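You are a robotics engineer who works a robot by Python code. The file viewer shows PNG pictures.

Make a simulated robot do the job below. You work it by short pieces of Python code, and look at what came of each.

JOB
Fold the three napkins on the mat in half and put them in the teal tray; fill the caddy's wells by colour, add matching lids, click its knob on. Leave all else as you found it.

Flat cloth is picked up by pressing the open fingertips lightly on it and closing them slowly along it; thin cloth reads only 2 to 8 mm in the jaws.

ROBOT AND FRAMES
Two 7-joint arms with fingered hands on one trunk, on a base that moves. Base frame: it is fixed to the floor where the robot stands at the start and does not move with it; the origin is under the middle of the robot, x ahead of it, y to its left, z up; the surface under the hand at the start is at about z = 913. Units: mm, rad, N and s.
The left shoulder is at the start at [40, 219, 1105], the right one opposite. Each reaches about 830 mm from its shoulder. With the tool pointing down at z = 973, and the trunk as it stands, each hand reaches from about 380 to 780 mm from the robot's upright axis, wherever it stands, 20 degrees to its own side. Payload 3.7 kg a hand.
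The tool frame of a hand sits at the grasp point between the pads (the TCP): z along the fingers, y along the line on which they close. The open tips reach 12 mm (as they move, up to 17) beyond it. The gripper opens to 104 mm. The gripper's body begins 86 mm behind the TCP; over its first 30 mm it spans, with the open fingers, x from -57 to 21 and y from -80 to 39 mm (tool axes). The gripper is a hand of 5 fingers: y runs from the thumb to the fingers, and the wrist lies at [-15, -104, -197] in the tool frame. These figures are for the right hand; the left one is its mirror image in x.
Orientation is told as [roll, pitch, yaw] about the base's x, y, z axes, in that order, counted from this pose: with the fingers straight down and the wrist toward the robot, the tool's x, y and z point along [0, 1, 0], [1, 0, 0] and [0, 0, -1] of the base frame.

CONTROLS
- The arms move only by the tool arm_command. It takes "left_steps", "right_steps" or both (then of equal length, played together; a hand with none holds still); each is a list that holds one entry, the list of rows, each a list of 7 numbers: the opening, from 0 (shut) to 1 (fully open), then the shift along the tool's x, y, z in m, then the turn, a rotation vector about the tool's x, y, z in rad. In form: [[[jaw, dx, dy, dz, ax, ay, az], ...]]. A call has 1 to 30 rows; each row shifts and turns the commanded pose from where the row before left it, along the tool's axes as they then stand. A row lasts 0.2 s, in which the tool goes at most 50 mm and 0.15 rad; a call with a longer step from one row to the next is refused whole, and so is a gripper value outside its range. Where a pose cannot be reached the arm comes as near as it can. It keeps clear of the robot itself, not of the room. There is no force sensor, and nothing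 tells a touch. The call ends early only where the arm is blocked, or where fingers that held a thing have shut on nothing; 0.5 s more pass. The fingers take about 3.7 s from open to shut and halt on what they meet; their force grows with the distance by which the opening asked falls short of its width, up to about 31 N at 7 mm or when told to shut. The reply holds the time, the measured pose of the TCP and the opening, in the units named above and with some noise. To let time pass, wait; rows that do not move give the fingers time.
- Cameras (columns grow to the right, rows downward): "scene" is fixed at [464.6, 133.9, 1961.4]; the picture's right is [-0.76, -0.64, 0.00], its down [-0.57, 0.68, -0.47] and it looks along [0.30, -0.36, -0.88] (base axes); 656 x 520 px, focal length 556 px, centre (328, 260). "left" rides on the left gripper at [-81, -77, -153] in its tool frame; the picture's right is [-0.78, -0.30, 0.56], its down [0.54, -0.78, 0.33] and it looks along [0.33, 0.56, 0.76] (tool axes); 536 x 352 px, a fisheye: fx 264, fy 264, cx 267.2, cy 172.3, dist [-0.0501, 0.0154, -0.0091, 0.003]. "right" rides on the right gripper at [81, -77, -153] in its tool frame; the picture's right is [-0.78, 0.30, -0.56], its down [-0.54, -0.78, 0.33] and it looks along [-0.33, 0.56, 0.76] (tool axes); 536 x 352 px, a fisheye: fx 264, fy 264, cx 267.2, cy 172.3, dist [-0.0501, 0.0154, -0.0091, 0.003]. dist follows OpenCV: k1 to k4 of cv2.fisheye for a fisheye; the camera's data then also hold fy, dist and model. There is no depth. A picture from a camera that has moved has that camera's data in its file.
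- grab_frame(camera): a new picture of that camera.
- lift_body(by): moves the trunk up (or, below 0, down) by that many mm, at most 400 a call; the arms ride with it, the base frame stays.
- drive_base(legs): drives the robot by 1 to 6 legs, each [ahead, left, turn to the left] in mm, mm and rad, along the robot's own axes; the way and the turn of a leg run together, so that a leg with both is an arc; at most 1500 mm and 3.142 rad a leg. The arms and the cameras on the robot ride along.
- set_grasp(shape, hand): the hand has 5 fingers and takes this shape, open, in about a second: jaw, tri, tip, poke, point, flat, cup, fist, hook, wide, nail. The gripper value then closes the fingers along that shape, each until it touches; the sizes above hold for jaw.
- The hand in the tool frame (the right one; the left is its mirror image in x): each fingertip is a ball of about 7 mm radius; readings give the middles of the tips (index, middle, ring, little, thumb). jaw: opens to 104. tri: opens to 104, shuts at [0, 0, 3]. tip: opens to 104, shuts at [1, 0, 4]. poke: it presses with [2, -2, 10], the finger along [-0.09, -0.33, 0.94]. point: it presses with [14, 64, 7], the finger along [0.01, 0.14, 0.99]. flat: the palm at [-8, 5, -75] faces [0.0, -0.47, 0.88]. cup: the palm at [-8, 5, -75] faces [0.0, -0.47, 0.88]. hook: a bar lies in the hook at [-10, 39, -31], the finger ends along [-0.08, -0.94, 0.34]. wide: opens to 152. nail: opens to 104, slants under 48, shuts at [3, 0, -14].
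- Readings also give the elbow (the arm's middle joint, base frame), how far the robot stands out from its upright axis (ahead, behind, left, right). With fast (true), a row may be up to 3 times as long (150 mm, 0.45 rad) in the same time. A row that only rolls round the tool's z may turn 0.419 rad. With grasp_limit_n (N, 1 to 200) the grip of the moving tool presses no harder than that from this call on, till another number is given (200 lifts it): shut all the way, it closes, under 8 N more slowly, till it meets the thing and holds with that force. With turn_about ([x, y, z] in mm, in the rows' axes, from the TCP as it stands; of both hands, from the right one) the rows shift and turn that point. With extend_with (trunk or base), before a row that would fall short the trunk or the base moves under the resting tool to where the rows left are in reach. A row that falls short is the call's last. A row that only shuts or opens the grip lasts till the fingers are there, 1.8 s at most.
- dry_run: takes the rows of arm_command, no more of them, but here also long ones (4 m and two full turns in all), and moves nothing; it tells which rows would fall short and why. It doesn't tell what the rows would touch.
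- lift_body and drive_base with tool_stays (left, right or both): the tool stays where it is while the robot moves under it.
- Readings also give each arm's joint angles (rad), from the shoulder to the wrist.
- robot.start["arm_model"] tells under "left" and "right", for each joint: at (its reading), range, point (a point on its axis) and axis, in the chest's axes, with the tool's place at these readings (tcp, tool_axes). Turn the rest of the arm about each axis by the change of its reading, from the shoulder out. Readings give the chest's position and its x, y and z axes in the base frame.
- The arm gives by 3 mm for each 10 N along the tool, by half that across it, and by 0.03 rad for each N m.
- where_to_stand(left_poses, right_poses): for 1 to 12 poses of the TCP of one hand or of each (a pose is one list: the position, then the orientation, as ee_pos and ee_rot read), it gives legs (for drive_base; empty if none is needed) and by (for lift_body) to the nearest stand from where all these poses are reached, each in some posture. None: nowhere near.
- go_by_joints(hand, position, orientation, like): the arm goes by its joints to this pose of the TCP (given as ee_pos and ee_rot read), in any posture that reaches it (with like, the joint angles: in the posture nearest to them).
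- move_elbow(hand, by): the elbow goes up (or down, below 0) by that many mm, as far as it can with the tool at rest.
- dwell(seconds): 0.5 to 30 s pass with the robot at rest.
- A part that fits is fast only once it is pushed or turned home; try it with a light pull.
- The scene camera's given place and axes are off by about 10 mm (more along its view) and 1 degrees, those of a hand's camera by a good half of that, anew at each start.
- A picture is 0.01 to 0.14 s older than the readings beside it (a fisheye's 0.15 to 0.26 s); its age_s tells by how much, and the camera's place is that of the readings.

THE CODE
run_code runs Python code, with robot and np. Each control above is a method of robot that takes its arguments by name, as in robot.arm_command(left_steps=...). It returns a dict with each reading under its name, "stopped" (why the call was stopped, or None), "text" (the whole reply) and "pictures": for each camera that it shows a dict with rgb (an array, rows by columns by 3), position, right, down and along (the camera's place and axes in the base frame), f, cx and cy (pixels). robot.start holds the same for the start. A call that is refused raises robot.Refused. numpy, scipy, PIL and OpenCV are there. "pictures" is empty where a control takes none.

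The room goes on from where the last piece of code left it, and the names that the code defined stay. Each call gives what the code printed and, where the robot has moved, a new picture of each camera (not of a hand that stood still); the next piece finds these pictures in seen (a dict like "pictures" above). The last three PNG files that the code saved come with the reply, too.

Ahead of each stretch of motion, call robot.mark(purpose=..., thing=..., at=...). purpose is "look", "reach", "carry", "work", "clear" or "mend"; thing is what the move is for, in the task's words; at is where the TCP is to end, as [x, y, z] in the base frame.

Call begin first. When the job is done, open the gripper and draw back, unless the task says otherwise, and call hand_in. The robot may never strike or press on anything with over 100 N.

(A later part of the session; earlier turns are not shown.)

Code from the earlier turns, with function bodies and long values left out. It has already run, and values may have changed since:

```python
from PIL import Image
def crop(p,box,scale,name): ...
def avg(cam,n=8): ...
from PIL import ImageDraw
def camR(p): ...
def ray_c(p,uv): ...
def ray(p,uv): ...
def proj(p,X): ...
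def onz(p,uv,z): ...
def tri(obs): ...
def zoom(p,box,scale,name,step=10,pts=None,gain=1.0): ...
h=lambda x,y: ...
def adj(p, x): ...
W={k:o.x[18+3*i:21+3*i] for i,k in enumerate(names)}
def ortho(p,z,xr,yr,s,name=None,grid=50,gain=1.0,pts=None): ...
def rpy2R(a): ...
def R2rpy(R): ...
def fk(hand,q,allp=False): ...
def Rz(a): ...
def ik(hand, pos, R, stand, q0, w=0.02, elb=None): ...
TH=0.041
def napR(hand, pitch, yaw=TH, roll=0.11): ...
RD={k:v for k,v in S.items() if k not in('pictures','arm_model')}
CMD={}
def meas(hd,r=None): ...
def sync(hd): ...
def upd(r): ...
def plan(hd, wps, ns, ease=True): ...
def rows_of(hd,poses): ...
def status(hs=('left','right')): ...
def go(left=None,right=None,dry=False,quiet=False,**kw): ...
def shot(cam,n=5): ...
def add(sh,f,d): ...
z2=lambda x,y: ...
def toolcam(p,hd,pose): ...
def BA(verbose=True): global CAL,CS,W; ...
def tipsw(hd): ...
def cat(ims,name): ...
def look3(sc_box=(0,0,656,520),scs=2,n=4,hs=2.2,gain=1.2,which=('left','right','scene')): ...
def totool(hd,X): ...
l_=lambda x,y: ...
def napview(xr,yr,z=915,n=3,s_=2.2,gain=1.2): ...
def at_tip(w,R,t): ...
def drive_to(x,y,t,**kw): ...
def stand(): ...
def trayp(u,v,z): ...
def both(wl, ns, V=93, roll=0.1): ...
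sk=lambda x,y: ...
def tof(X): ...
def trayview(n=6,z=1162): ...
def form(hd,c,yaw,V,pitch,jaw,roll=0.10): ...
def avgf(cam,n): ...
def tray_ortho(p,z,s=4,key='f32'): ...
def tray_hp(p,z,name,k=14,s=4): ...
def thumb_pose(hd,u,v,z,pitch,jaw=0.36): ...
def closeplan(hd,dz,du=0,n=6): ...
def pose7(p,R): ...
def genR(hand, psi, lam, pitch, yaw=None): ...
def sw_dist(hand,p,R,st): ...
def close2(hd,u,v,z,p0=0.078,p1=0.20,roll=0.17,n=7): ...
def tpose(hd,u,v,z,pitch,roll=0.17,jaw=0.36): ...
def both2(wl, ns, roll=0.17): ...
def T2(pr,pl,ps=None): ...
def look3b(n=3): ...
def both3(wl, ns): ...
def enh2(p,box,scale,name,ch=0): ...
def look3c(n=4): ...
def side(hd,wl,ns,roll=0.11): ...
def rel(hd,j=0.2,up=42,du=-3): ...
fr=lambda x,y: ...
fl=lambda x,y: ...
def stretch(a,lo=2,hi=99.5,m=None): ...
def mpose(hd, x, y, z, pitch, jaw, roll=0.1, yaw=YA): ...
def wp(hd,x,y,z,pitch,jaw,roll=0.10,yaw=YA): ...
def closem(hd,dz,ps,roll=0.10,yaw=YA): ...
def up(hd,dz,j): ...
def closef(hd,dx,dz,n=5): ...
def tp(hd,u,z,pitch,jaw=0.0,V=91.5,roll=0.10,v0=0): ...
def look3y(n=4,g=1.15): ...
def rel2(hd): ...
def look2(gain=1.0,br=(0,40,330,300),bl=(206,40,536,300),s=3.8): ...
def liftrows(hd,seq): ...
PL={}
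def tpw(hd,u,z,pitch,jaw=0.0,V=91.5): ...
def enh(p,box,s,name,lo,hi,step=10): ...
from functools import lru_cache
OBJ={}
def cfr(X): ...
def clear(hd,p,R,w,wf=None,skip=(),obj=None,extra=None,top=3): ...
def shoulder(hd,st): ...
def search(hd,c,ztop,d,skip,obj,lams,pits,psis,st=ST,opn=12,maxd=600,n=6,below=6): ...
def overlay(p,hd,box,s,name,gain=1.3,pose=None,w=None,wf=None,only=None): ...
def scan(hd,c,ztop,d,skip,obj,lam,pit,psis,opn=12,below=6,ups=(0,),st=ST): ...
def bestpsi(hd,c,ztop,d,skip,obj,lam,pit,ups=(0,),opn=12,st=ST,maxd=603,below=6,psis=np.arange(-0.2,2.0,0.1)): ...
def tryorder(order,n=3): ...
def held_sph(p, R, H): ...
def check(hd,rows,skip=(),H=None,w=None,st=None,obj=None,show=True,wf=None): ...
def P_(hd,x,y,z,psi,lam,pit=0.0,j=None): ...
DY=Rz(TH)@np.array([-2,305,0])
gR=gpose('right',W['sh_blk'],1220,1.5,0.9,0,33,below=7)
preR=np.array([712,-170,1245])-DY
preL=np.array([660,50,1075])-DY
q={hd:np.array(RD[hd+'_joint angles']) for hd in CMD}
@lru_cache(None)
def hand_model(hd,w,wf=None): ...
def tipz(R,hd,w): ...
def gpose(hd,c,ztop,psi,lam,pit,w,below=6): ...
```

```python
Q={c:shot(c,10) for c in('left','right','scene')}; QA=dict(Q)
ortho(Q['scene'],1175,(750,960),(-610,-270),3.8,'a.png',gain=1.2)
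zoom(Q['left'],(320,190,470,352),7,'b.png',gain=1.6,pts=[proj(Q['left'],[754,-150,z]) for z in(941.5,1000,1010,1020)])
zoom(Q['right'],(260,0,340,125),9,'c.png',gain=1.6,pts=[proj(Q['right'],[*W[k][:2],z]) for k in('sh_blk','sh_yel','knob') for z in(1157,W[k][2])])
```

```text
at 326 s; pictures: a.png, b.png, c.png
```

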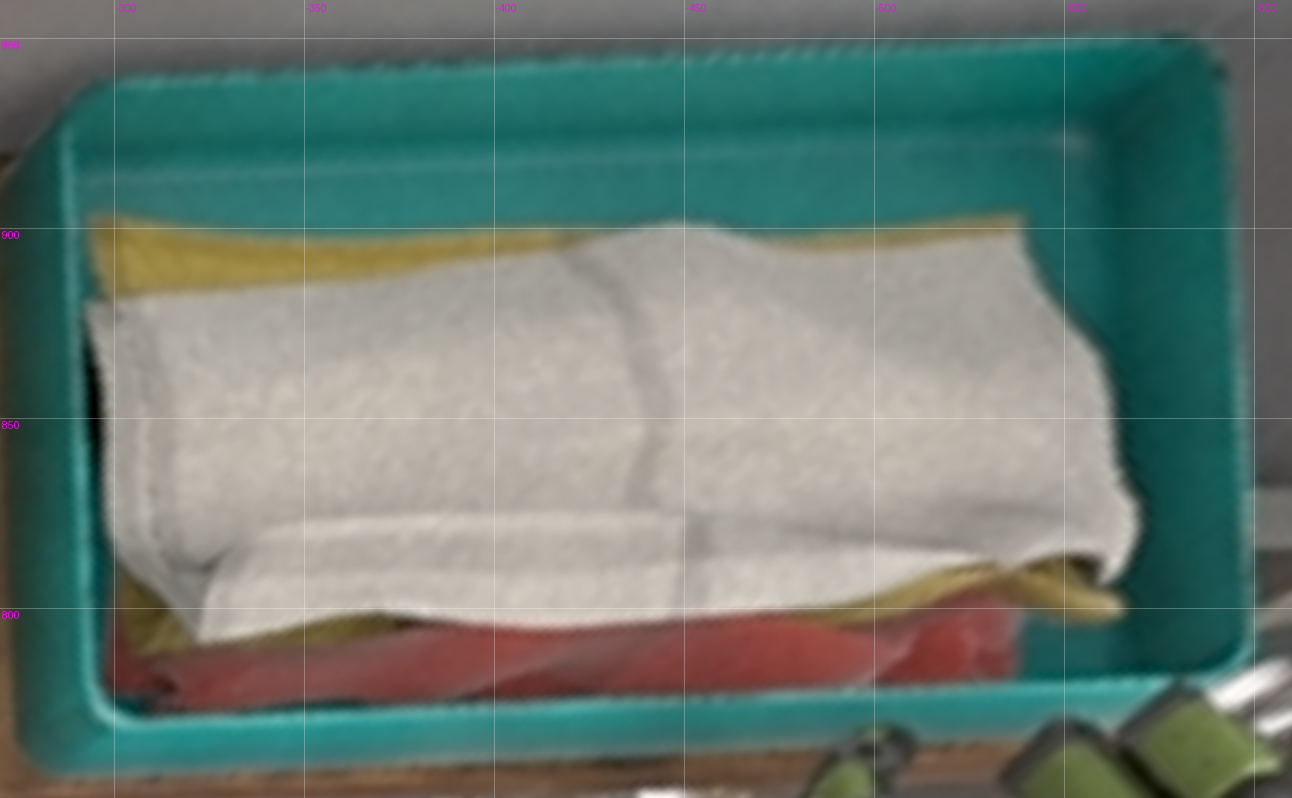

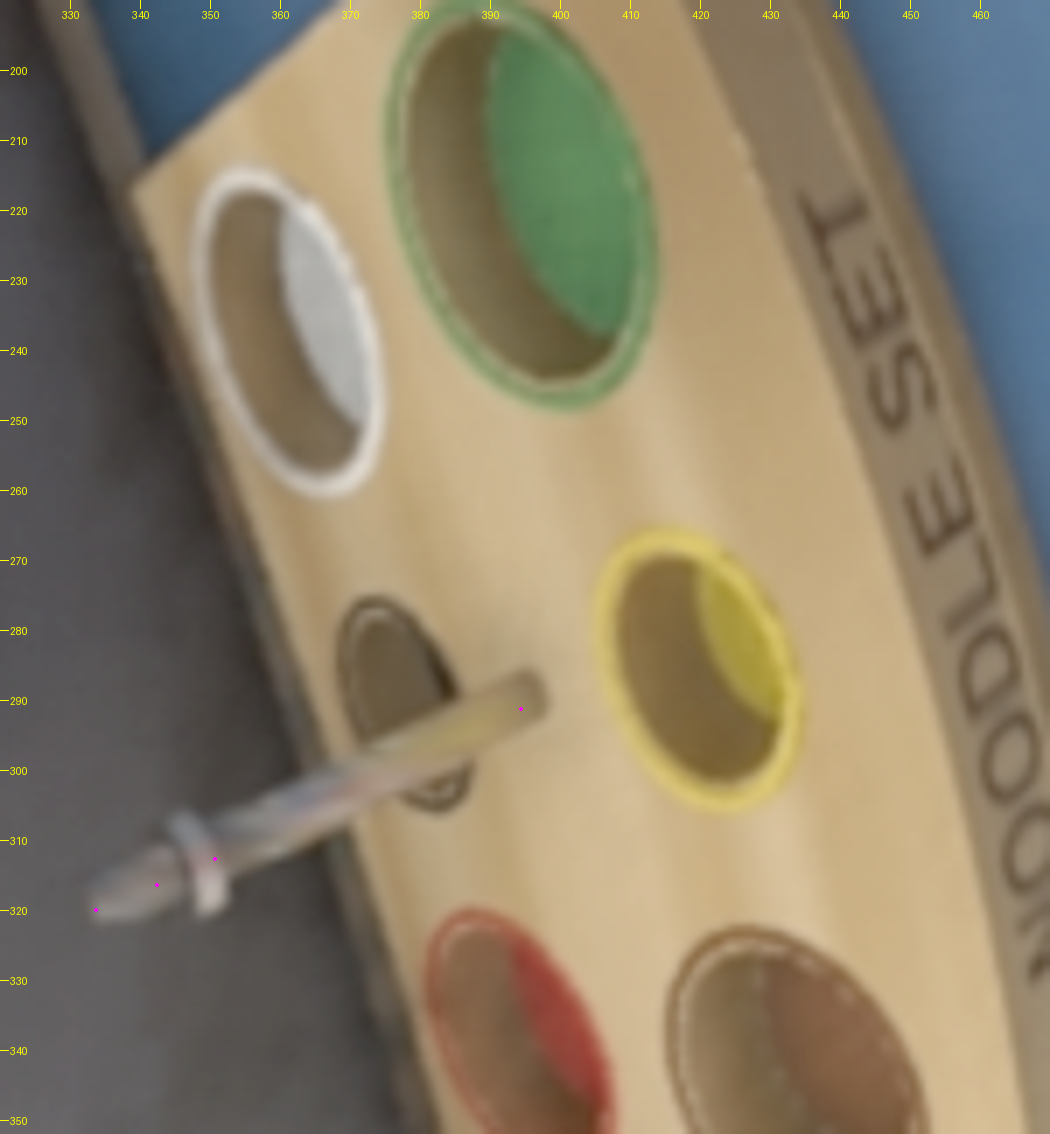

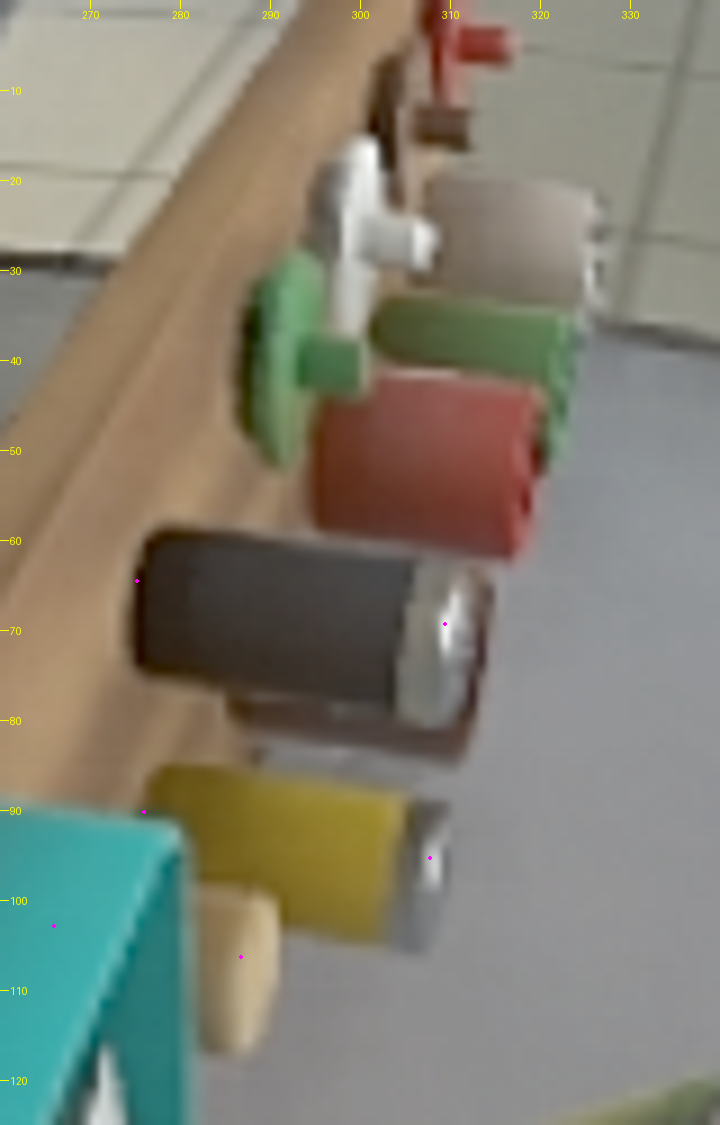

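```python
OBJ['post']=[(754,-150,5,941,1000),(754,-150,8.5,1000,1004),(754,-150,4.5,1004,1020)]
robot.mark(purpose='reach',thing='black shaker',at=[712,-170,1245])
old={hd:meas(hd) for hd in CMD}; s0=stand()
r=upd(robot.drive_base(legs=[[-2.0,305.0,0.0]])); print(r['stopped'])
s1=stand()
for hd in CMD:
    dR=Rz(s1[2]-s0[2]); CMD[hd]=(dR@(CMD[hd][0]-[s0[0],s0[1],0])+[s1[0],s1[1],0],dR@CMD[hd][1],CMD[hd][2])
status(); print(s1)
```

```text
None
t 328.3 stopped: None | base [56.8, -163.0, 0.033] chest [61.9, -160.3, 1233.2]
  left pos [ 662.4   44.2 1073.8] dev [-0.46 -1.03 -1.2 ] rotdev [-0.003, -0.005, 0.003] w 67.4 elb [285.0, 306.1, 1275.0] q [1.81, 0.922, -1.965, 1.831, 0.885, -0.415, -0.23]
  right pos [ 711.9 -175.2 1245.2] dev [-1.2  -0.02  0.2 ] rotdev [-0.003, -0.001, 0.0] w 48.3 elb [399.9, -494.1, 1263.9] q [1.649, 0.456, -1.197, 1.426, 1.274, -0.972, -0.803]
(61.9, -160.3, np.float64(0.03250480550397758), 1233.2)
at 328 s; pictures: scene, right, left
```

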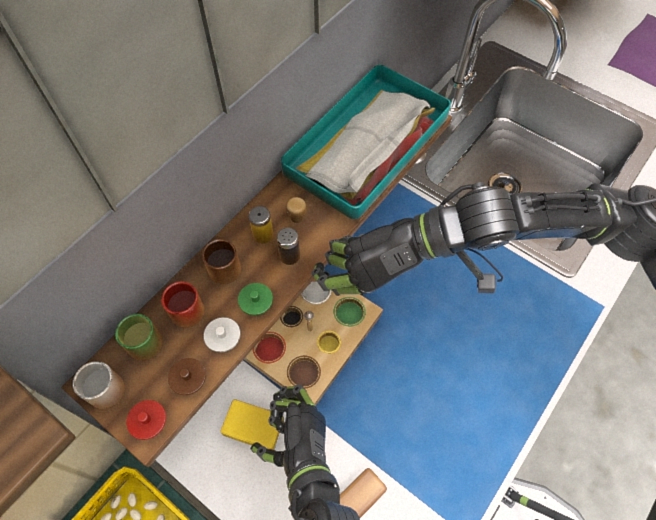

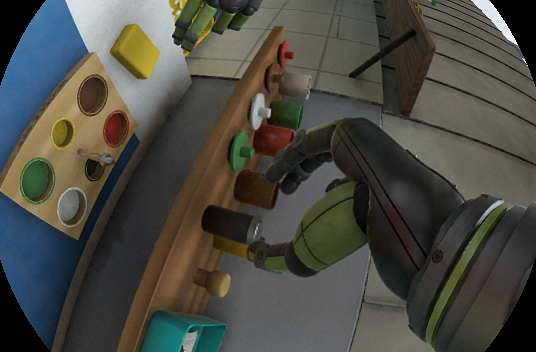

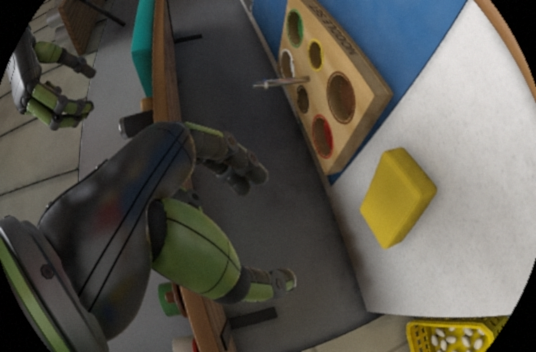

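```python
def circ(c,r,z,n=60):
    t=np.linspace(0,2*np.pi,n); return np.stack([c[0]+r*np.cos(t),c[1]+r*np.sin(t),np.full(n,float(z))],1)
def cyl_lines(p,c):
    x,y,r,z0,z1=c; d=np.array([x,y])-p['position'][:2]; L=np.linalg.norm(d); a=np.arctan2(d[1],d[0]); b=np.arccos(np.clip(r/L,0,1)); ls=[circ(c,r,z0),circ(c,r,z1)]
    for s in(1,-1):
        e=np.array([x,y])+r*np.array([np.cos(a+np.pi+s*b),np.sin(a+np.pi+s*b)]); ls.append(np.array([[e[0],e[1],z] for z in np.linspace(z0,z1,8)]))
    return ls
def draw(p,box,s,name,lines=(),gain=1.4,pts=None,step=10,dots=True):
    zoom(p,box,s,name if name!='im' else 'tmp_.png',step=step,gain=gain,pts=pts); im=Image.open(name if name!='im' else 'tmp_.png').convert('RGB'); d=ImageDraw.Draw(im,'RGBA')
    for l in lines:
        uv=(proj(p,l)-np.array(box[:2]))*s
        if dots:
            for u,v in uv: d.ellipse([u-1,v-1,u+1,v+1],fill=(255,0,255,255))
        else: d.line([tuple(u) for u in uv],fill=(255,0,255,200))
    im.save(name)
WR={'red':31.7,'brn':31.7,'wht':31.7,'grn':31.7,'blk':23,'yel':23}
def well_lines(ks=None): return [circ(W['w_'+k],WR[k],941.5,40) for k in (ks or WR)]
def obj_lines(p,ks): return sum([cyl_lines(p,c) for k in ks for c in OBJ[k]],[])
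Q={c:shot(c,10) for c in('left','right','scene')}
draw(Q['right'],(180,110,320,310),6,'a.png',obj_lines(Q['right'],['sh_blk','sh_yel','knob','cup_brn','lid_grn','cup_red']),gain=1.7)
draw(Q['right'],(0,50,150,250),6,'b.png',well_lines()+obj_lines(Q['right'],['post']))
draw(Q['left'],(240,0,400,180),6.5,'c.png',well_lines()+obj_lines(Q['left'],['post']))
```

```text
at 328 s; pictures: a.png, b.png, c.png
```

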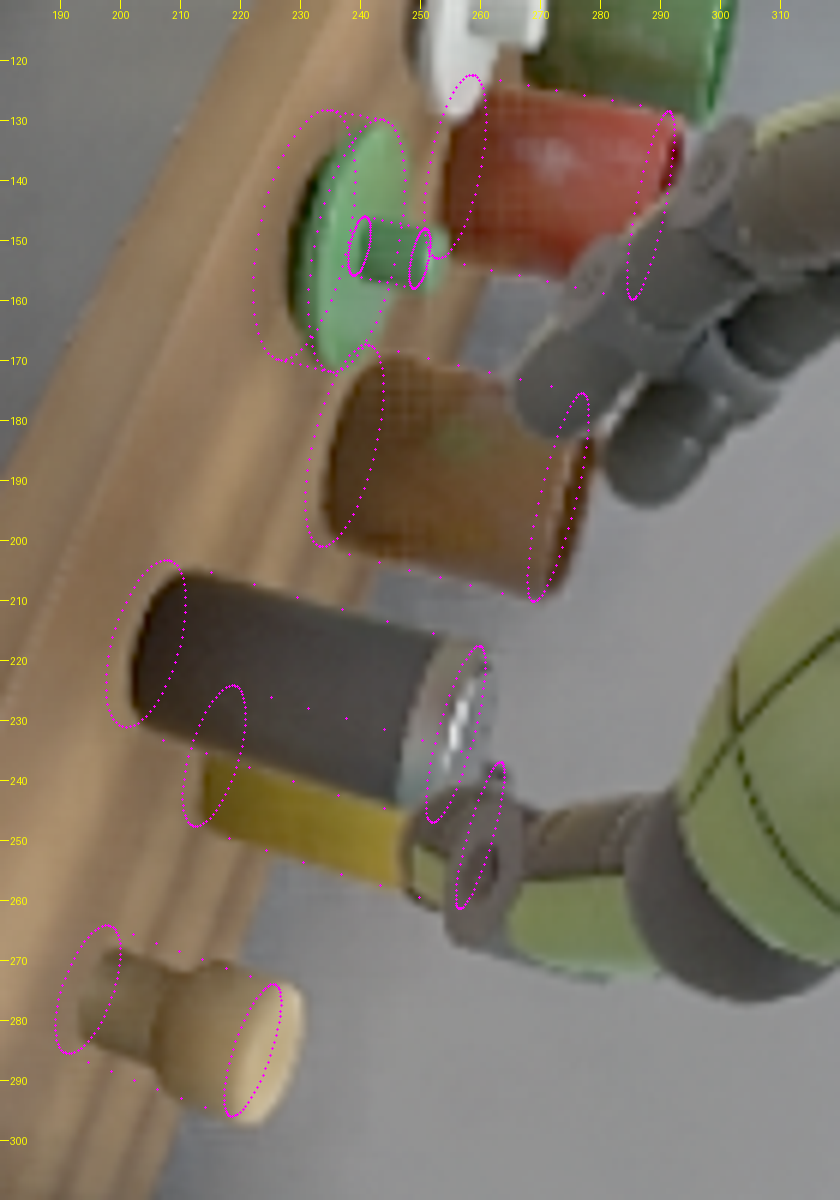

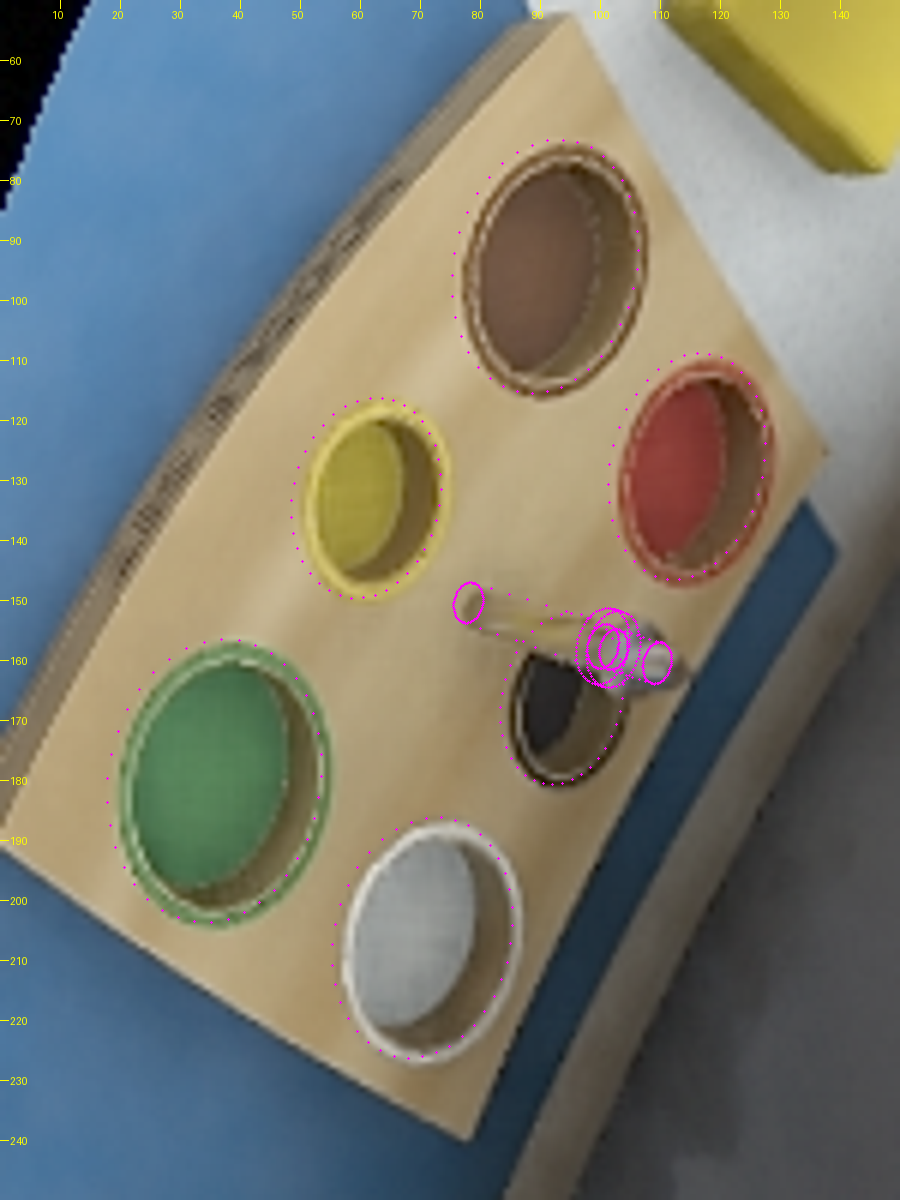

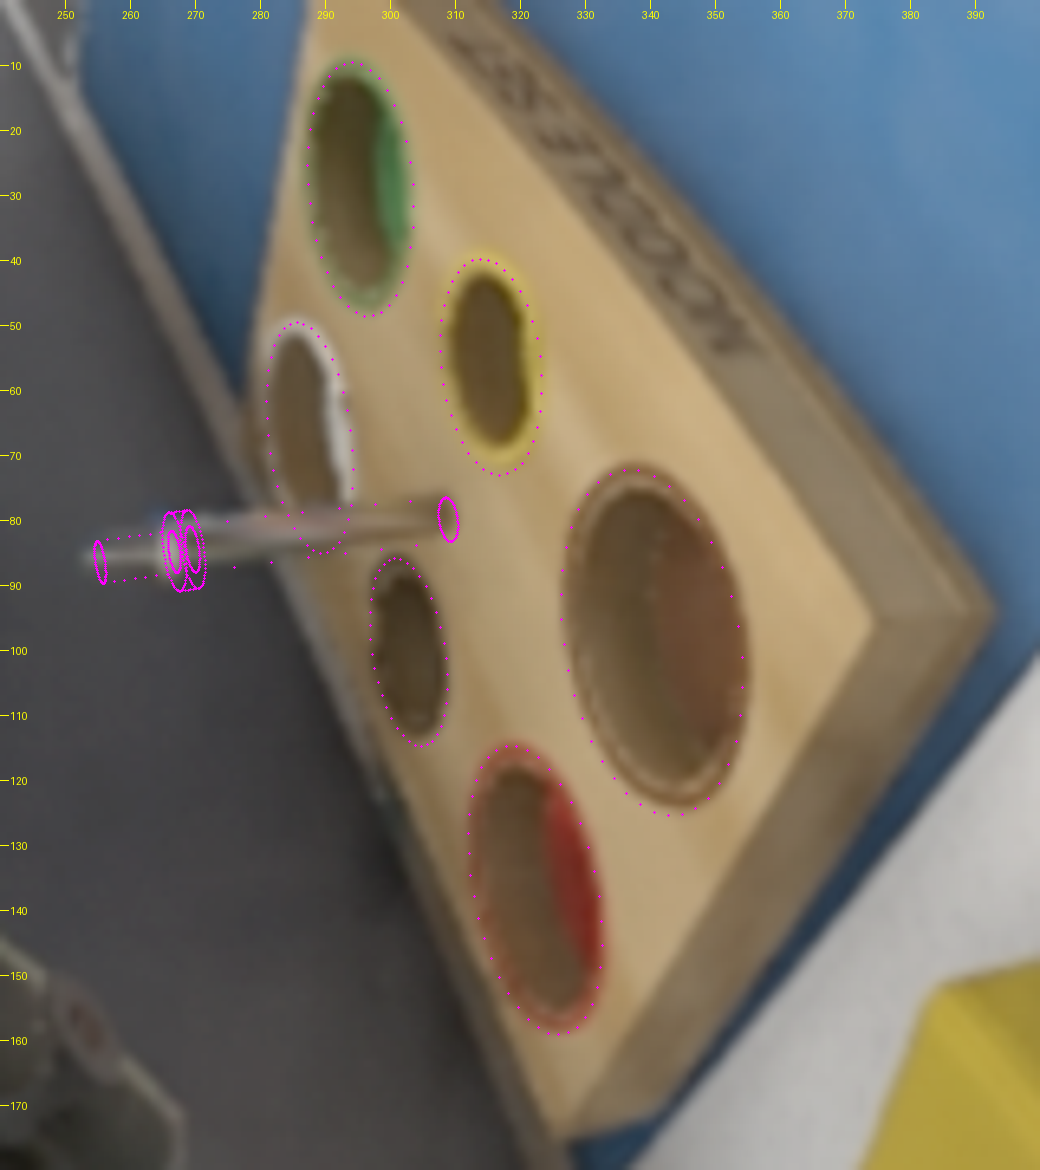

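```python
hd='right'
g=gpose(hd,W['sh_blk'],1222.5,1.5,0.9,0,33,below=7); print(g[0])
rows=plan(hd,[(g[0]+[-32,-2,11],g[1],0.46),(g[0],g[1],0.46)],[4,4])
check(hd,rows,skip=(),show=False)
robot.mark(purpose='reach',thing='black shaker',at=[float(x) for x in g[0]])
go(None,rows)
Q={c:shot(c,6) for c in('left','right','scene')}
print(np.round(tipsw(hd),1))
draw(Q['right'],(170,110,350,310),5.5,'a.png',obj_lines(Q['right'],['sh_blk']),gain=1.7)
draw(Q['scene'],(240,190,340,290),10,'b.png',obj_lines(Q['scene'],['sh_blk']),gain=1.5,pts=proj(Q['scene'],tipsw(hd)))
```

```text
[ 799.37 -163.24 1210.94]
right min clear (6.1, 'sh_blk', 'middle') max reach 567
t 330.3 stopped: None | base [56.7, -163.1, 0.033] chest [62.1, -161.1, 1233.4]
  right pos [ 797.8 -164.5 1211.3] dev [-1.57 -1.26  0.36] rotdev [-0.002, -0.001, -0.002] w 48.3 elb [419.1, -426.0, 1251.9] q [1.604, 0.236, -1.159, 0.927, 1.386, -0.871, -1.183]
[[ 796.7 -133.9 1203.3]
 [ 807.9 -133.5 1215.5]
 [ 769.9 -170.6 1265.3]
 [ 772.1 -171.8 1277.6]
 [ 799.5 -196.8 1209.6]]
at 330 s; pictures: scene, right, a.png, b.png
```

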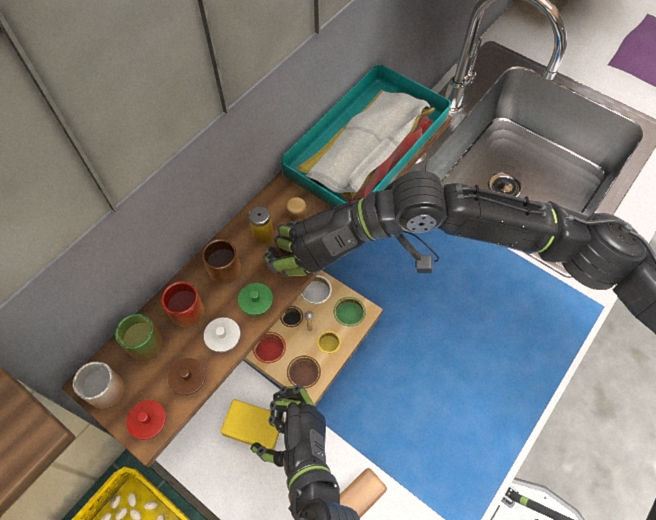

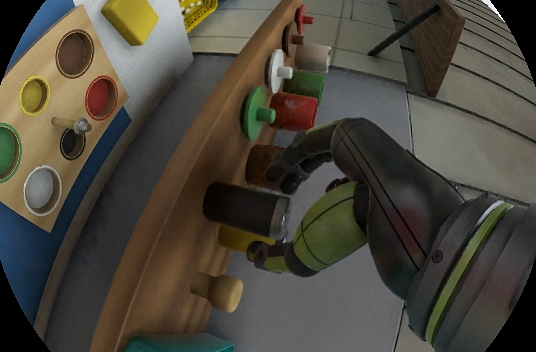

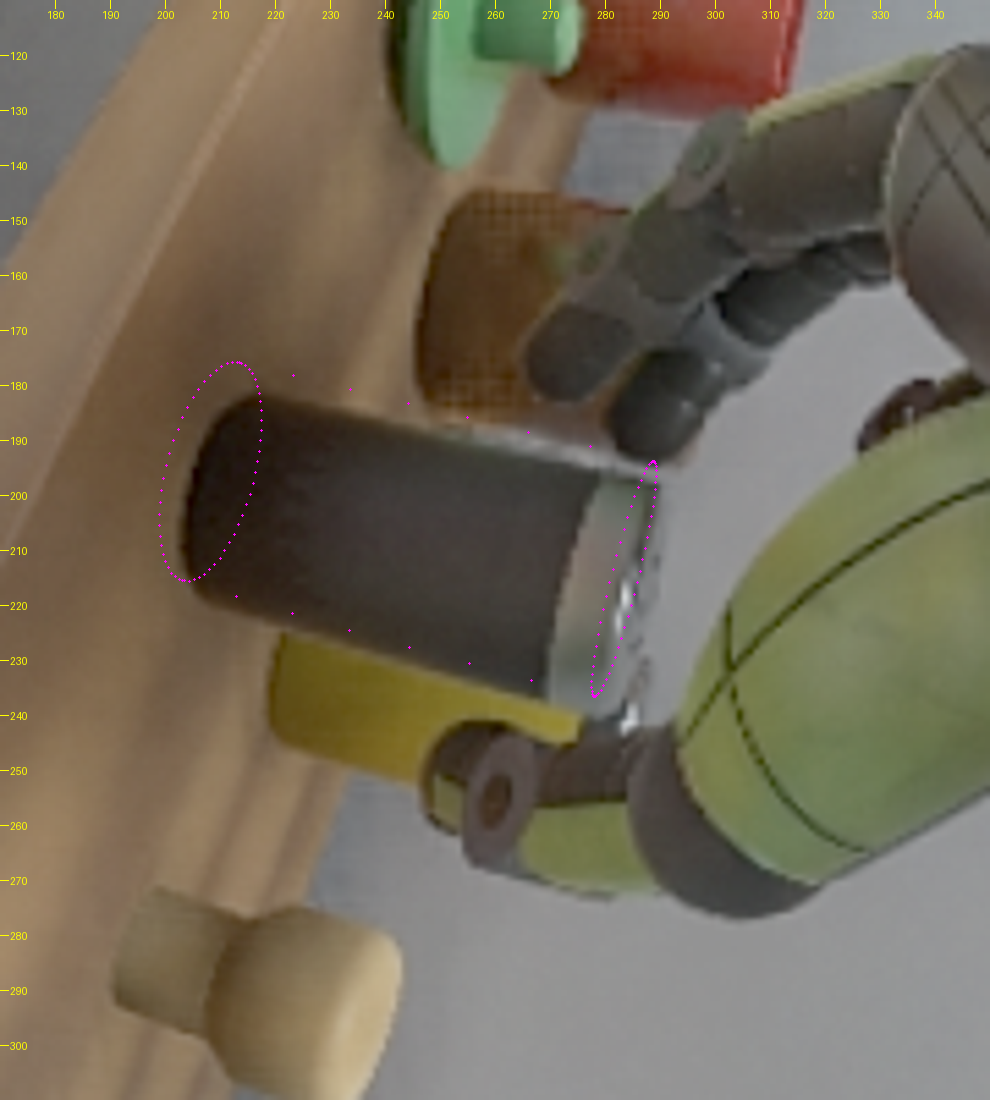

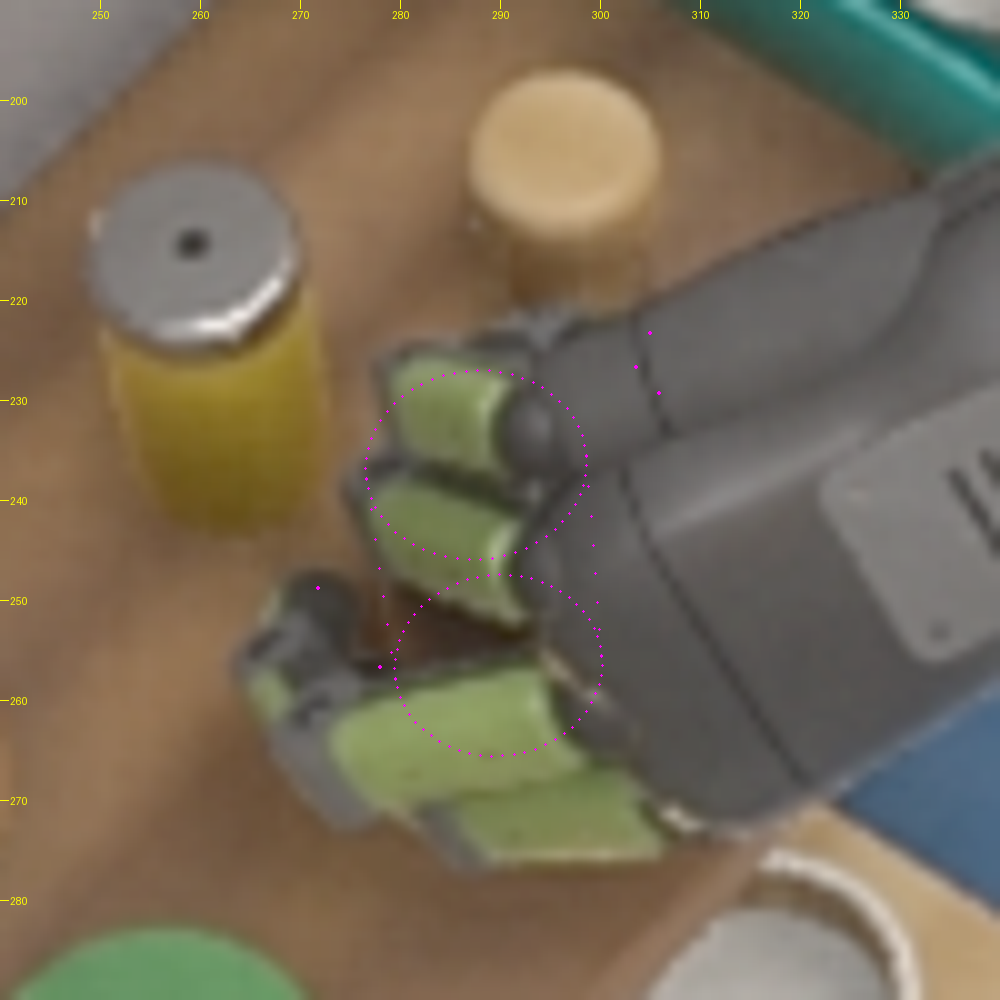

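```python
hd='right'
p,R,j=CMD[hd]; p1=p+[4.5,0.3,-2]
rows=[(p+(p1-p)*0.6,R,0.43),(p1,R,0.40),(p1,R,0.0),(p1,R,0.0)]
go(None,rows,grasp_limit_n=10)
Q={c:shot(c,6) for c in('left','right','scene')}
print(np.round(tipsw(hd),1),RD['right_fingertips'])
draw(Q['right'],(170,110,350,310),5.5,'a.png',cyl_lines(Q['right'],(805.5,-164,16,1159.5,1222)),gain=1.7)
```

```text
t 333.2 stopped: None | base [56.7, -163.1, 0.033] chest [62.1, -161.1, 1233.4]
  right pos [ 803.5 -165.5 1208.9] dev [-0.37 -2.56 -0.04] rotdev [-0.002, -0.001, -0.002] w 29.4 elb [420.1, -421.2, 1252.0] q [1.602, 0.22, -1.15, 0.887, 1.396, -0.867, -1.216]
[[ 801.9 -143.6 1199.4]
 [ 812.3 -145.1 1213.4]
 [ 767.7 -170.8 1268.9]
 [ 771.8 -170.6 1281.6]
 [ 805.4 -186.1 1207.3]] [[8.8, 21.9, 4.1], [-8.6, 20.7, 3.6], [-24.9, -6.6, -65.2], [-37.4, -6.2, -69.8], [-0.3, -20.5, 3.0]]
at 333 s; pictures: scene, right, a.png
```

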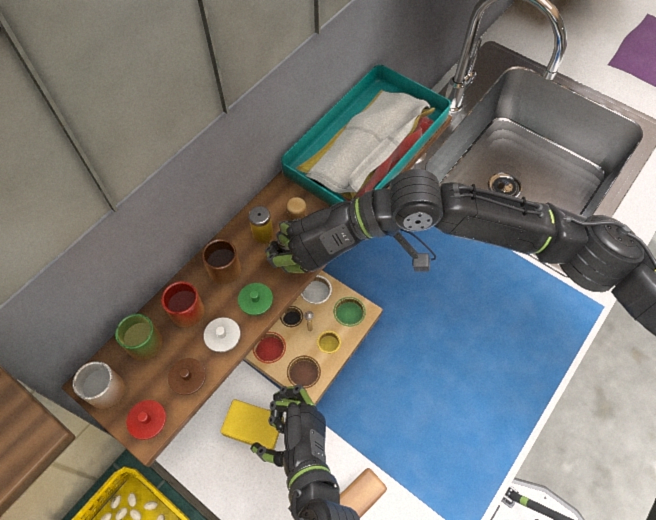

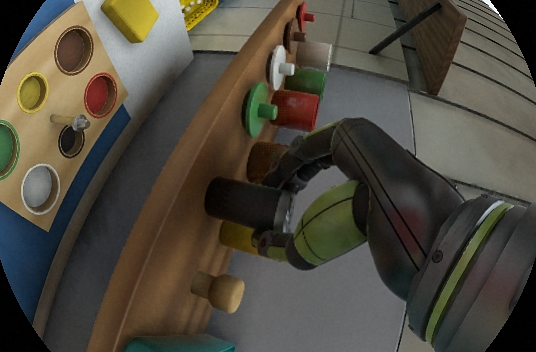

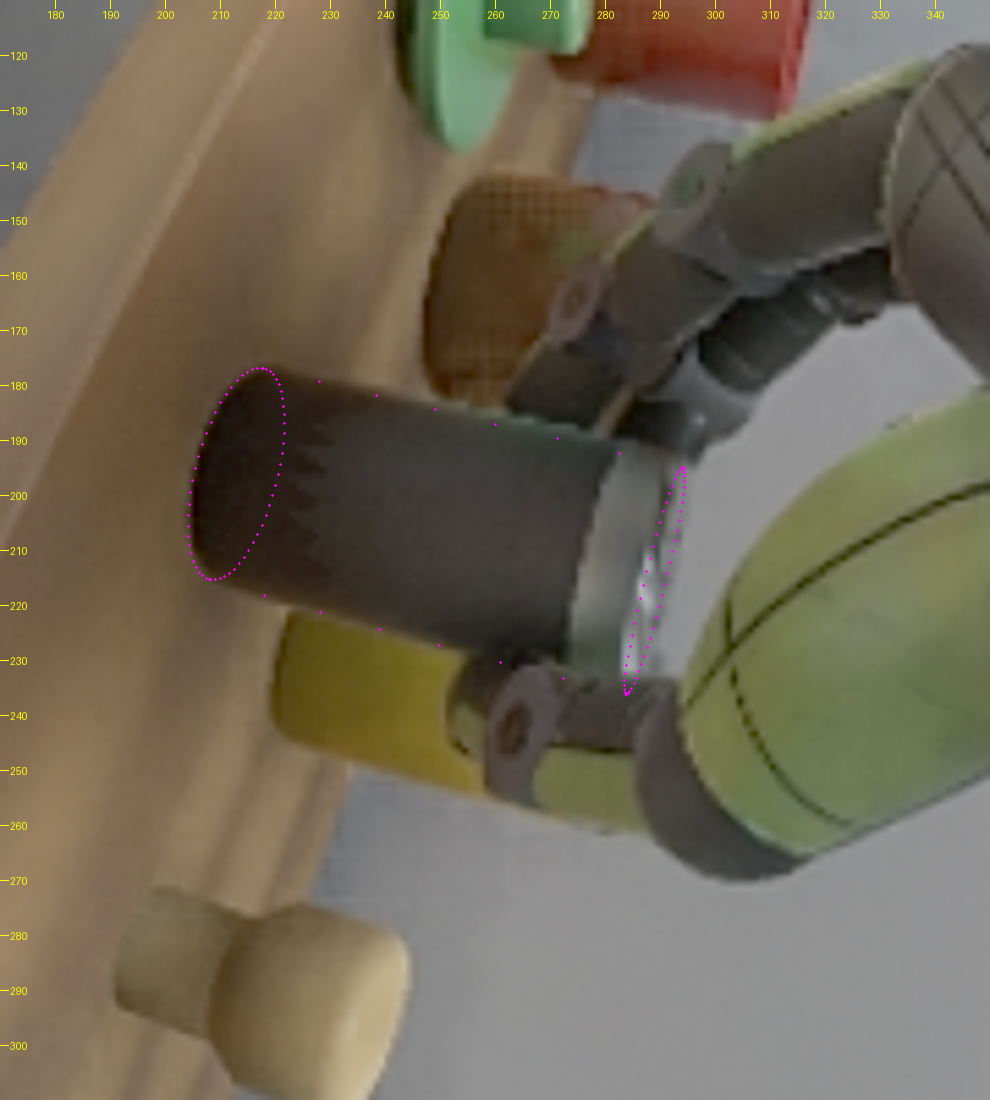

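```python
hd='right'
pm,Rm=meas(hd); H=(Rm.T@(np.array([805.5,-164,1222])-pm),16.5,62.5); print(H)
def tcp_for(H,c,ztop,R): return np.array([c[0],c[1],ztop])-R@H[0]
best=[]
for side_ in(1,-1):
  for zB in(1012,1020,1028,1036):
    for psB in(1.1,1.3,1.5,1.7,1.9):
      for off in(33,38):
        Rf=genR(hd,1.6,0.9,0,TH); pf=tcp_for(H,W['w_blk'],943.5+5+62.5,Rf)
        psC=(psB+1.6)/2
        wps=[P_(hd,705,-150+side_*off,zB+20,psB,.9,0,0),P_(hd,752,-150+side_*off,zB,psB,.9,0,0),P_(hd,786,-149+side_*off*.62,zB-2,psC,.9,0,0),(pf+[0,0,max(zB-6-pf[2],5)],Rf,0),(pf,Rf,0)]
        old=CMD[hd]; CMD[hd]=P_(hd,695,-150+side_*off*.8,1100,psB,.9,0,0); rows=plan(hd,wps,[3,3,3,3,2])
        o=[clear(hd,p,R,30,None,('sh_blk','caddy'),None,held_sph(p,R,H),top=1)[0] for p,R,j in rows]; CMD[hd]=old
        best.append((min(o),side_,zB,psB,off,int(np.argmin([x[0] for x in o]))))
for b in sorted(best,reverse=True)[:12]: print(b)
for ps in(1.4,1.5,1.6,1.7):
    Rf=genR(hd,ps,0.9,0,TH); print(ps,[clear(hd,tcp_for(H,W['w_blk'],z,Rf),Rf,w,None,('sh_blk','caddy'),top=1)[0] for z,w in((1011,30),(997,30),(985,30),(985,40))])
```

```text
(array([-11.48,   1.54,  -6.61]), 16.5, 62.5)
((4.1, 'shelf', 'palm'), -1, 1036, 1.1, 38, 10)
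((4.0, 'shelf', 'palm'), -1, 1036, 1.3, 38, 10)
((3.9, 'shelf', 'palm'), 1, 1036, 1.1, 38, 10)
((3.9, 'shelf', 'palm'), 1, 1036, 1.1, 33, 10)
((3.9, 'shelf', 'palm'), -1, 1036, 1.9, 38, 10)
((3.9, 'shelf', 'palm'), -1, 1036, 1.7, 38, 10)
((3.9, 'post', 'thumb'), 1, 1028, 1.9, 38, 5)
((3.8, 'shelf', 'palm'), 1, 1036, 1.5, 38, 10)
((3.8, 'shelf', 'palm'), 1, 1036, 1.5, 33, 10)
((3.8, 'shelf', 'palm'), 1, 1036, 1.3, 38, 10)
((3.8, 'shelf', 'palm'), 1, 1036, 1.3, 33, 10)
((3.8, 'post', 'index'), -1, 1036, 1.5, 38, 6)
1.4 [(11.7, 'post', 'thumbbase'), (5.4, 'post', 'thumbbase'), (3.1, 'post', 'thumbbase'), (4.0, 'post', 'thumbbase')]
1.5 [(15.2, 'post', 'thumbbase'), (9.0, 'post', 'thumbbase'), (6.8, 'post', 'thumbbase'), (7.3, 'post', 'thumbbase')]
1.6 [(18.5, 'post', 'index'), (12.8, 'post', 'thumbbase'), (8.5, 'post', 'palm'), (8.5, 'post', 'palm')]
1.7 [(14.4, 'post', 'index'), (11.3, 'post', 'index'), (6.4, 'post', 'palm'), (6.4, 'post', 'palm')]
at 333 s; pictures: none, as the robot has not moved
```

```python
def mkH(hd,top,r,h,pose=None):
    pm,Rm=meas(hd) if pose is None else pose
    t=np.linspace(0,2*np.pi,16,endpoint=False); P=np.array([[top[0]+(r-2)*np.cos(a),top[1]+(r-2)*np.sin(a),top[2]-dz] for a in t for dz in np.linspace(2,h-2,max(2,int(h/8)))])
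    return (Rm.T@(np.array(top,float)-pm),r,h,(P-pm)@Rm,Rm.T@np.array([0,0,1.]))
def held_sph(p,R,H): return np.c_[p+H[3]@R.T,np.full(len(H[3]),2.)]
H=mkH(hd,[805.5,-164,1222],16.5,62.5)
Rf=genR(hd,1.6,0.9,0,TH); pf=tcp_for(H,W['w_blk'],943.5+5+62.5,Rf); print(pf)
ob={'post':OBJ['post']}
def mkpath(v):
    v=np.reshape(v,(-1,5)); return [P_(hd,*a,0,0) for a in v]+[(pf,Rf,0)]
def cost(v,start,ret=False):
    old=CMD[hd]; CMD[hd]=start; rows=plan(hd,mkpath(v),[4,4,4,4]); CMD[hd]=old
    o=[clear(hd,p,R,30,None,('caddy','tray','wall'),ob,held_sph(p,R,H),top=1)[0] for p,R,j in rows]
    d=np.array([x[0] for x in o]); P=np.array([start[0]]+[r[0] for r in rows]); V=np.reshape(v,(-1,5))
    c=np.log(np.exp(-np.minimum(d,16)/1.5).sum())*1.5+0.01*np.linalg.norm(np.diff(P,axis=0),axis=1).sum()+1.5*np.abs(V[:,4]-.9).max()+1.0*np.abs(V[:,3]-1.6).max()+max(0,V[:,4].max()-1.3)*100
    return (c,o,rows) if ret else c
rng=np.random.default_rng(0); RES={}
import time; t0=time.time()
for side_ in(1,-1):
    start=P_(hd,695,-150+side_*22,1090,1.55,1.0,0,0)
    v=np.array([[750,-150+side_*38,1045,1.6,1.2],[785,-150+side_*25,1040,1.6,1.25],[795,-147,1025,1.6,1.1]],float).ravel(); c=cost(v,start); sg=np.tile([4,4,4,.06,.05],3)
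    for it in range(700):
        v2=v+sg*rng.normal(size=15)*(rng.random(15)<0.35)*(1 if it<400 else .4); c2=cost(v2,start)
        if c2<c: v,c=v2,c2
    RES[side_]=v; print(side_,c,np.round(v.reshape(-1,5),2).tolist()); print([x for x in cost(v,start,True)[1]])
print(time.time()-t0)
```

```text
[ 797.18 -148.49  997.9 ]
1 -10.13086045581615 [[751.68, -111.08, 1052.83, 1.61, 1.0], [785.7, -127.06, 1031.94, 1.6, 0.99], [791.13, -132.37, 1022.64, 1.59, 0.99]]
[(37.3, 'post', 'held'), (24.5, 'post', 'held'), (18.6, 'post', 'held'), (16.7, 'post', 'held'), (16.8, 'post', 'held'), (16.8, 'post', 'held'), (16.4, 'shelf', 'palm'), (17.1, 'post', 'thumb'), (16.8, 'post', 'thumb'), (16.5, 'post', 'thumb'), (16.4, 'post', 'thumb'), (16.1, 'post', 'thumb'), (16.6, 'post', 'thumb'), (18.7, 'post', 'thumbbase'), (18.7, 'post', 'thumbbase'), (18.5, 'post', 'index')]
-1 -9.878733051580483 [[752.02, -191.21, 1063.72, 1.63, 1.05], [780.11, -172.73, 1049.0, 1.57, 1.09], [791.84, -156.66, 1023.17, 1.55, 1.06]]
[(36.1, 'post', 'held'), (23.5, 'post', 'held'), (16.3, 'post', 'held'), (18.1, 'shelf', 'little'), (17.1, 'post', 'held'), (16.3, 'post', 'held'), (16.0, 'post', 'held'), (17.1, 'shelf', 'little'), (16.9, 'post', 'index'), (16.0, 'post', 'index'), (16.7, 'post', 'index'), (17.8, 'post', 'index'), (18.1, 'post', 'held'), (18.6, 'post', 'held'), (18.9, 'post', 'index'), (18.5, 'post', 'index')]
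3.7369625568389893
at 333 s; pictures: none, as the robot has not moved
```

```python
p0,R0_,_=CMD[hd]
wps=[(p0+[-4,0,16],R0_,0),P_(hd,745,-155,1232,1.52,.9,0,0),P_(hd,708,-140,1185,1.55,.93,0,0),P_(hd,712,-120,1085,1.58,1.0,0,0),P_(hd,752,-111,1052,1.6,1.0,0,0),P_(hd,785.5,-127,1032,1.6,.99,0,0),P_(hd,791.5,-133,1022,1.6,.98,0,0),(pf+[0,0,2],Rf,0)]
rows=plan(hd,wps,[3,4,3,4,4,4,3,5])
o=check(hd,rows,skip=('sh_blk',),H=H,w=30)
r=go(None,rows,dry=True)
```

```text
(0, [803, -163, 1212], (4.3, 'shelf', 'held'), 571)
(1, [802, -163, 1220], (9.6, 'shelf', 'held'), 571)
(2, [800, -163, 1225], (15.8, 'shelf', 'held'), 570)
(3, [792, -162, 1228], (19.8, 'shelf', 'held'), 564)
(4, [778, -160, 1230], (22.3, 'shelf', 'held'), 551)
(5, [760, -158, 1231], (24.2, 'shelf', 'held'), 536)
(6, [745, -155, 1232], (25.3, 'shelf', 'held'), 523)
(7, [730, -151, 1224], (18.1, 'shelf', 'held'), 507)
(8, [715, -145, 1206], (13.2, 'shelf', 'held'), 489)
(9, [708, -140, 1185], (18.7, 'shelf', 'held'), 479)
(10, [708, -135, 1161], (21.7, 'shelf', 'held'), 475)
(11, [709, -129, 1132], (21.8, 'shelf', 'held'), 473)
(12, [710, -124, 1104], (24.0, 'shelf', 'held'), 473)
(13, [712, -120, 1085], (32.5, 'post', 'held'), 476)
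(14, [718, -117, 1074], (26.7, 'post', 'held'), 484)
(15, [728, -114, 1065], (21.7, 'post', 'held'), 496)
(16, [741, -112, 1058], (17.3, 'post', 'held'), 510)
(17, [752, -111, 1052], (16.3, 'post', 'held'), 521)
(18, [762, -113, 1046], (16.2, 'post', 'held'), 531)
(19, [772, -118, 1041], (16.3, 'post', 'held'), 540)
(20, [780, -123, 1036], (16.4, 'shelf', 'palm'), 547)
(21, [786, -127, 1032], (16.5, 'shelf', 'palm'), 552)
(22, [788, -129, 1028], (16.9, 'post', 'thumb'), 555)
(23, [790, -131, 1025], (16.8, 'post', 'thumb'), 557)
(24, [792, -133, 1022], (16.6, 'post', 'thumb'), 559)
(25, [793, -136, 1017], (16.9, 'post', 'thumb'), 562)
(26, [795, -140, 1012], (18.1, 'post', 'thumb'), 565)
(27, [796, -144, 1006], (14.2, 'caddy', 'held'), 569)
(28, [797, -147, 1002], (10.1, 'caddy', 'held'), 572)
(29, [797, -148, 1000], (8.5, 'caddy', 'held'), 573)
right 30 rows, max step 29.8 0.025
every row is in reach
right fingertips at the last pose, as now bent (base frame): [[794.0, -129.0, 991.0], [804.0, -130.0, 1005.0], [762.0, -159.0, 1060.0], [766.0, -159.0, 1073.0], [801.0, -172.0, 998.0]]
at 333 s; pictures: scene
```

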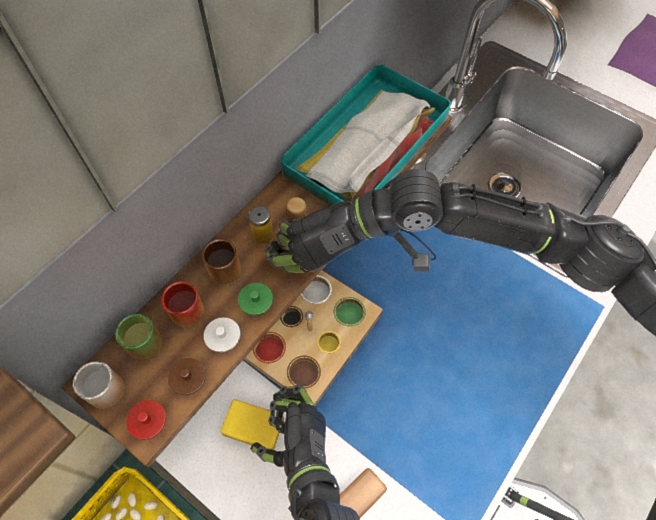

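```python
robot.mark(purpose='carry',thing='black shaker',at=[797,-148,972])
wps=[(p0+[-4,0,17],R0_,0),P_(hd,740,-155,1234,1.52,.9,0,0),P_(hd,702,-140,1185,1.55,.93,0,0),P_(hd,710,-120,1090,1.58,1.0,0,0),P_(hd,752,-111,1052,1.6,1.0,0,0)]
rows=plan(hd,wps,[3,4,3,4,5]); check(hd,rows,skip=('sh_blk',),H=H,w=30,show=False)
go(None,rows)
def held_lines(p,hd,H):
    P,R=meas(hd); top=P+R@H[0]; a=R@H[4]; r,h=H[1],H[2]; d=top-p['position']; e1=np.cross(a,d); e1/=np.linalg.norm(e1); e2=np.cross(a,e1); t=np.linspace(0,2*np.pi,50)[:,None]; s=np.linspace(0,h,10)[:,None]
    c=r*(np.cos(t)*e1+np.sin(t)*e2); return [top+c,top-a*h+c,top+r*e1-a*s,top-r*e1-a*s]
def around(p,X,hw,hh=None):
    u,v=proj(p,X); hh=hh or hw; Wd,Hd=p['rgb'].shape[1],p['rgb'].shape[0]
    x0=int(np.clip(u-hw,0,Wd-2*hw)); y0=int(np.clip(v-hh,0,max(0,Hd-2*hh))); return (x0,y0,x0+2*hw,min(Hd,y0+2*hh))
Q={c:shot(c,6) for c in('left','right','scene')}
draw(Q['right'],around(Q['right'],[754,-140,1000],100),5.5,'a.png',held_lines(Q['right'],hd,H)+well_lines(['blk'])+obj_lines(Q['right'],['post']),gain=1.7)
draw(Q['left'],around(Q['left'],[754,-120,1020],100),5.5,'b.png',held_lines(Q['left'],hd,H)+well_lines(['blk'])+obj_lines(Q['left'],['post']),gain=1.7)
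```

```text
right min clear (4.4, 'shelf', 'held') max reach 571
t 337.4 stopped: None | base [56.7, -163.1, 0.033] chest [62.1, -161.0, 1233.6]
  right pos [ 751.8 -114.  1052.2] dev [-0.2 -3.   0.2] rotdev [-0.005, -0.0, -0.004] w 29.4 elb [407.1, -453.0, 1166.9] q [1.337, 0.325, -1.374, 1.251, 1.065, -0.506, -0.922]
at 337 s; pictures: scene, right, a.png, b.png
```

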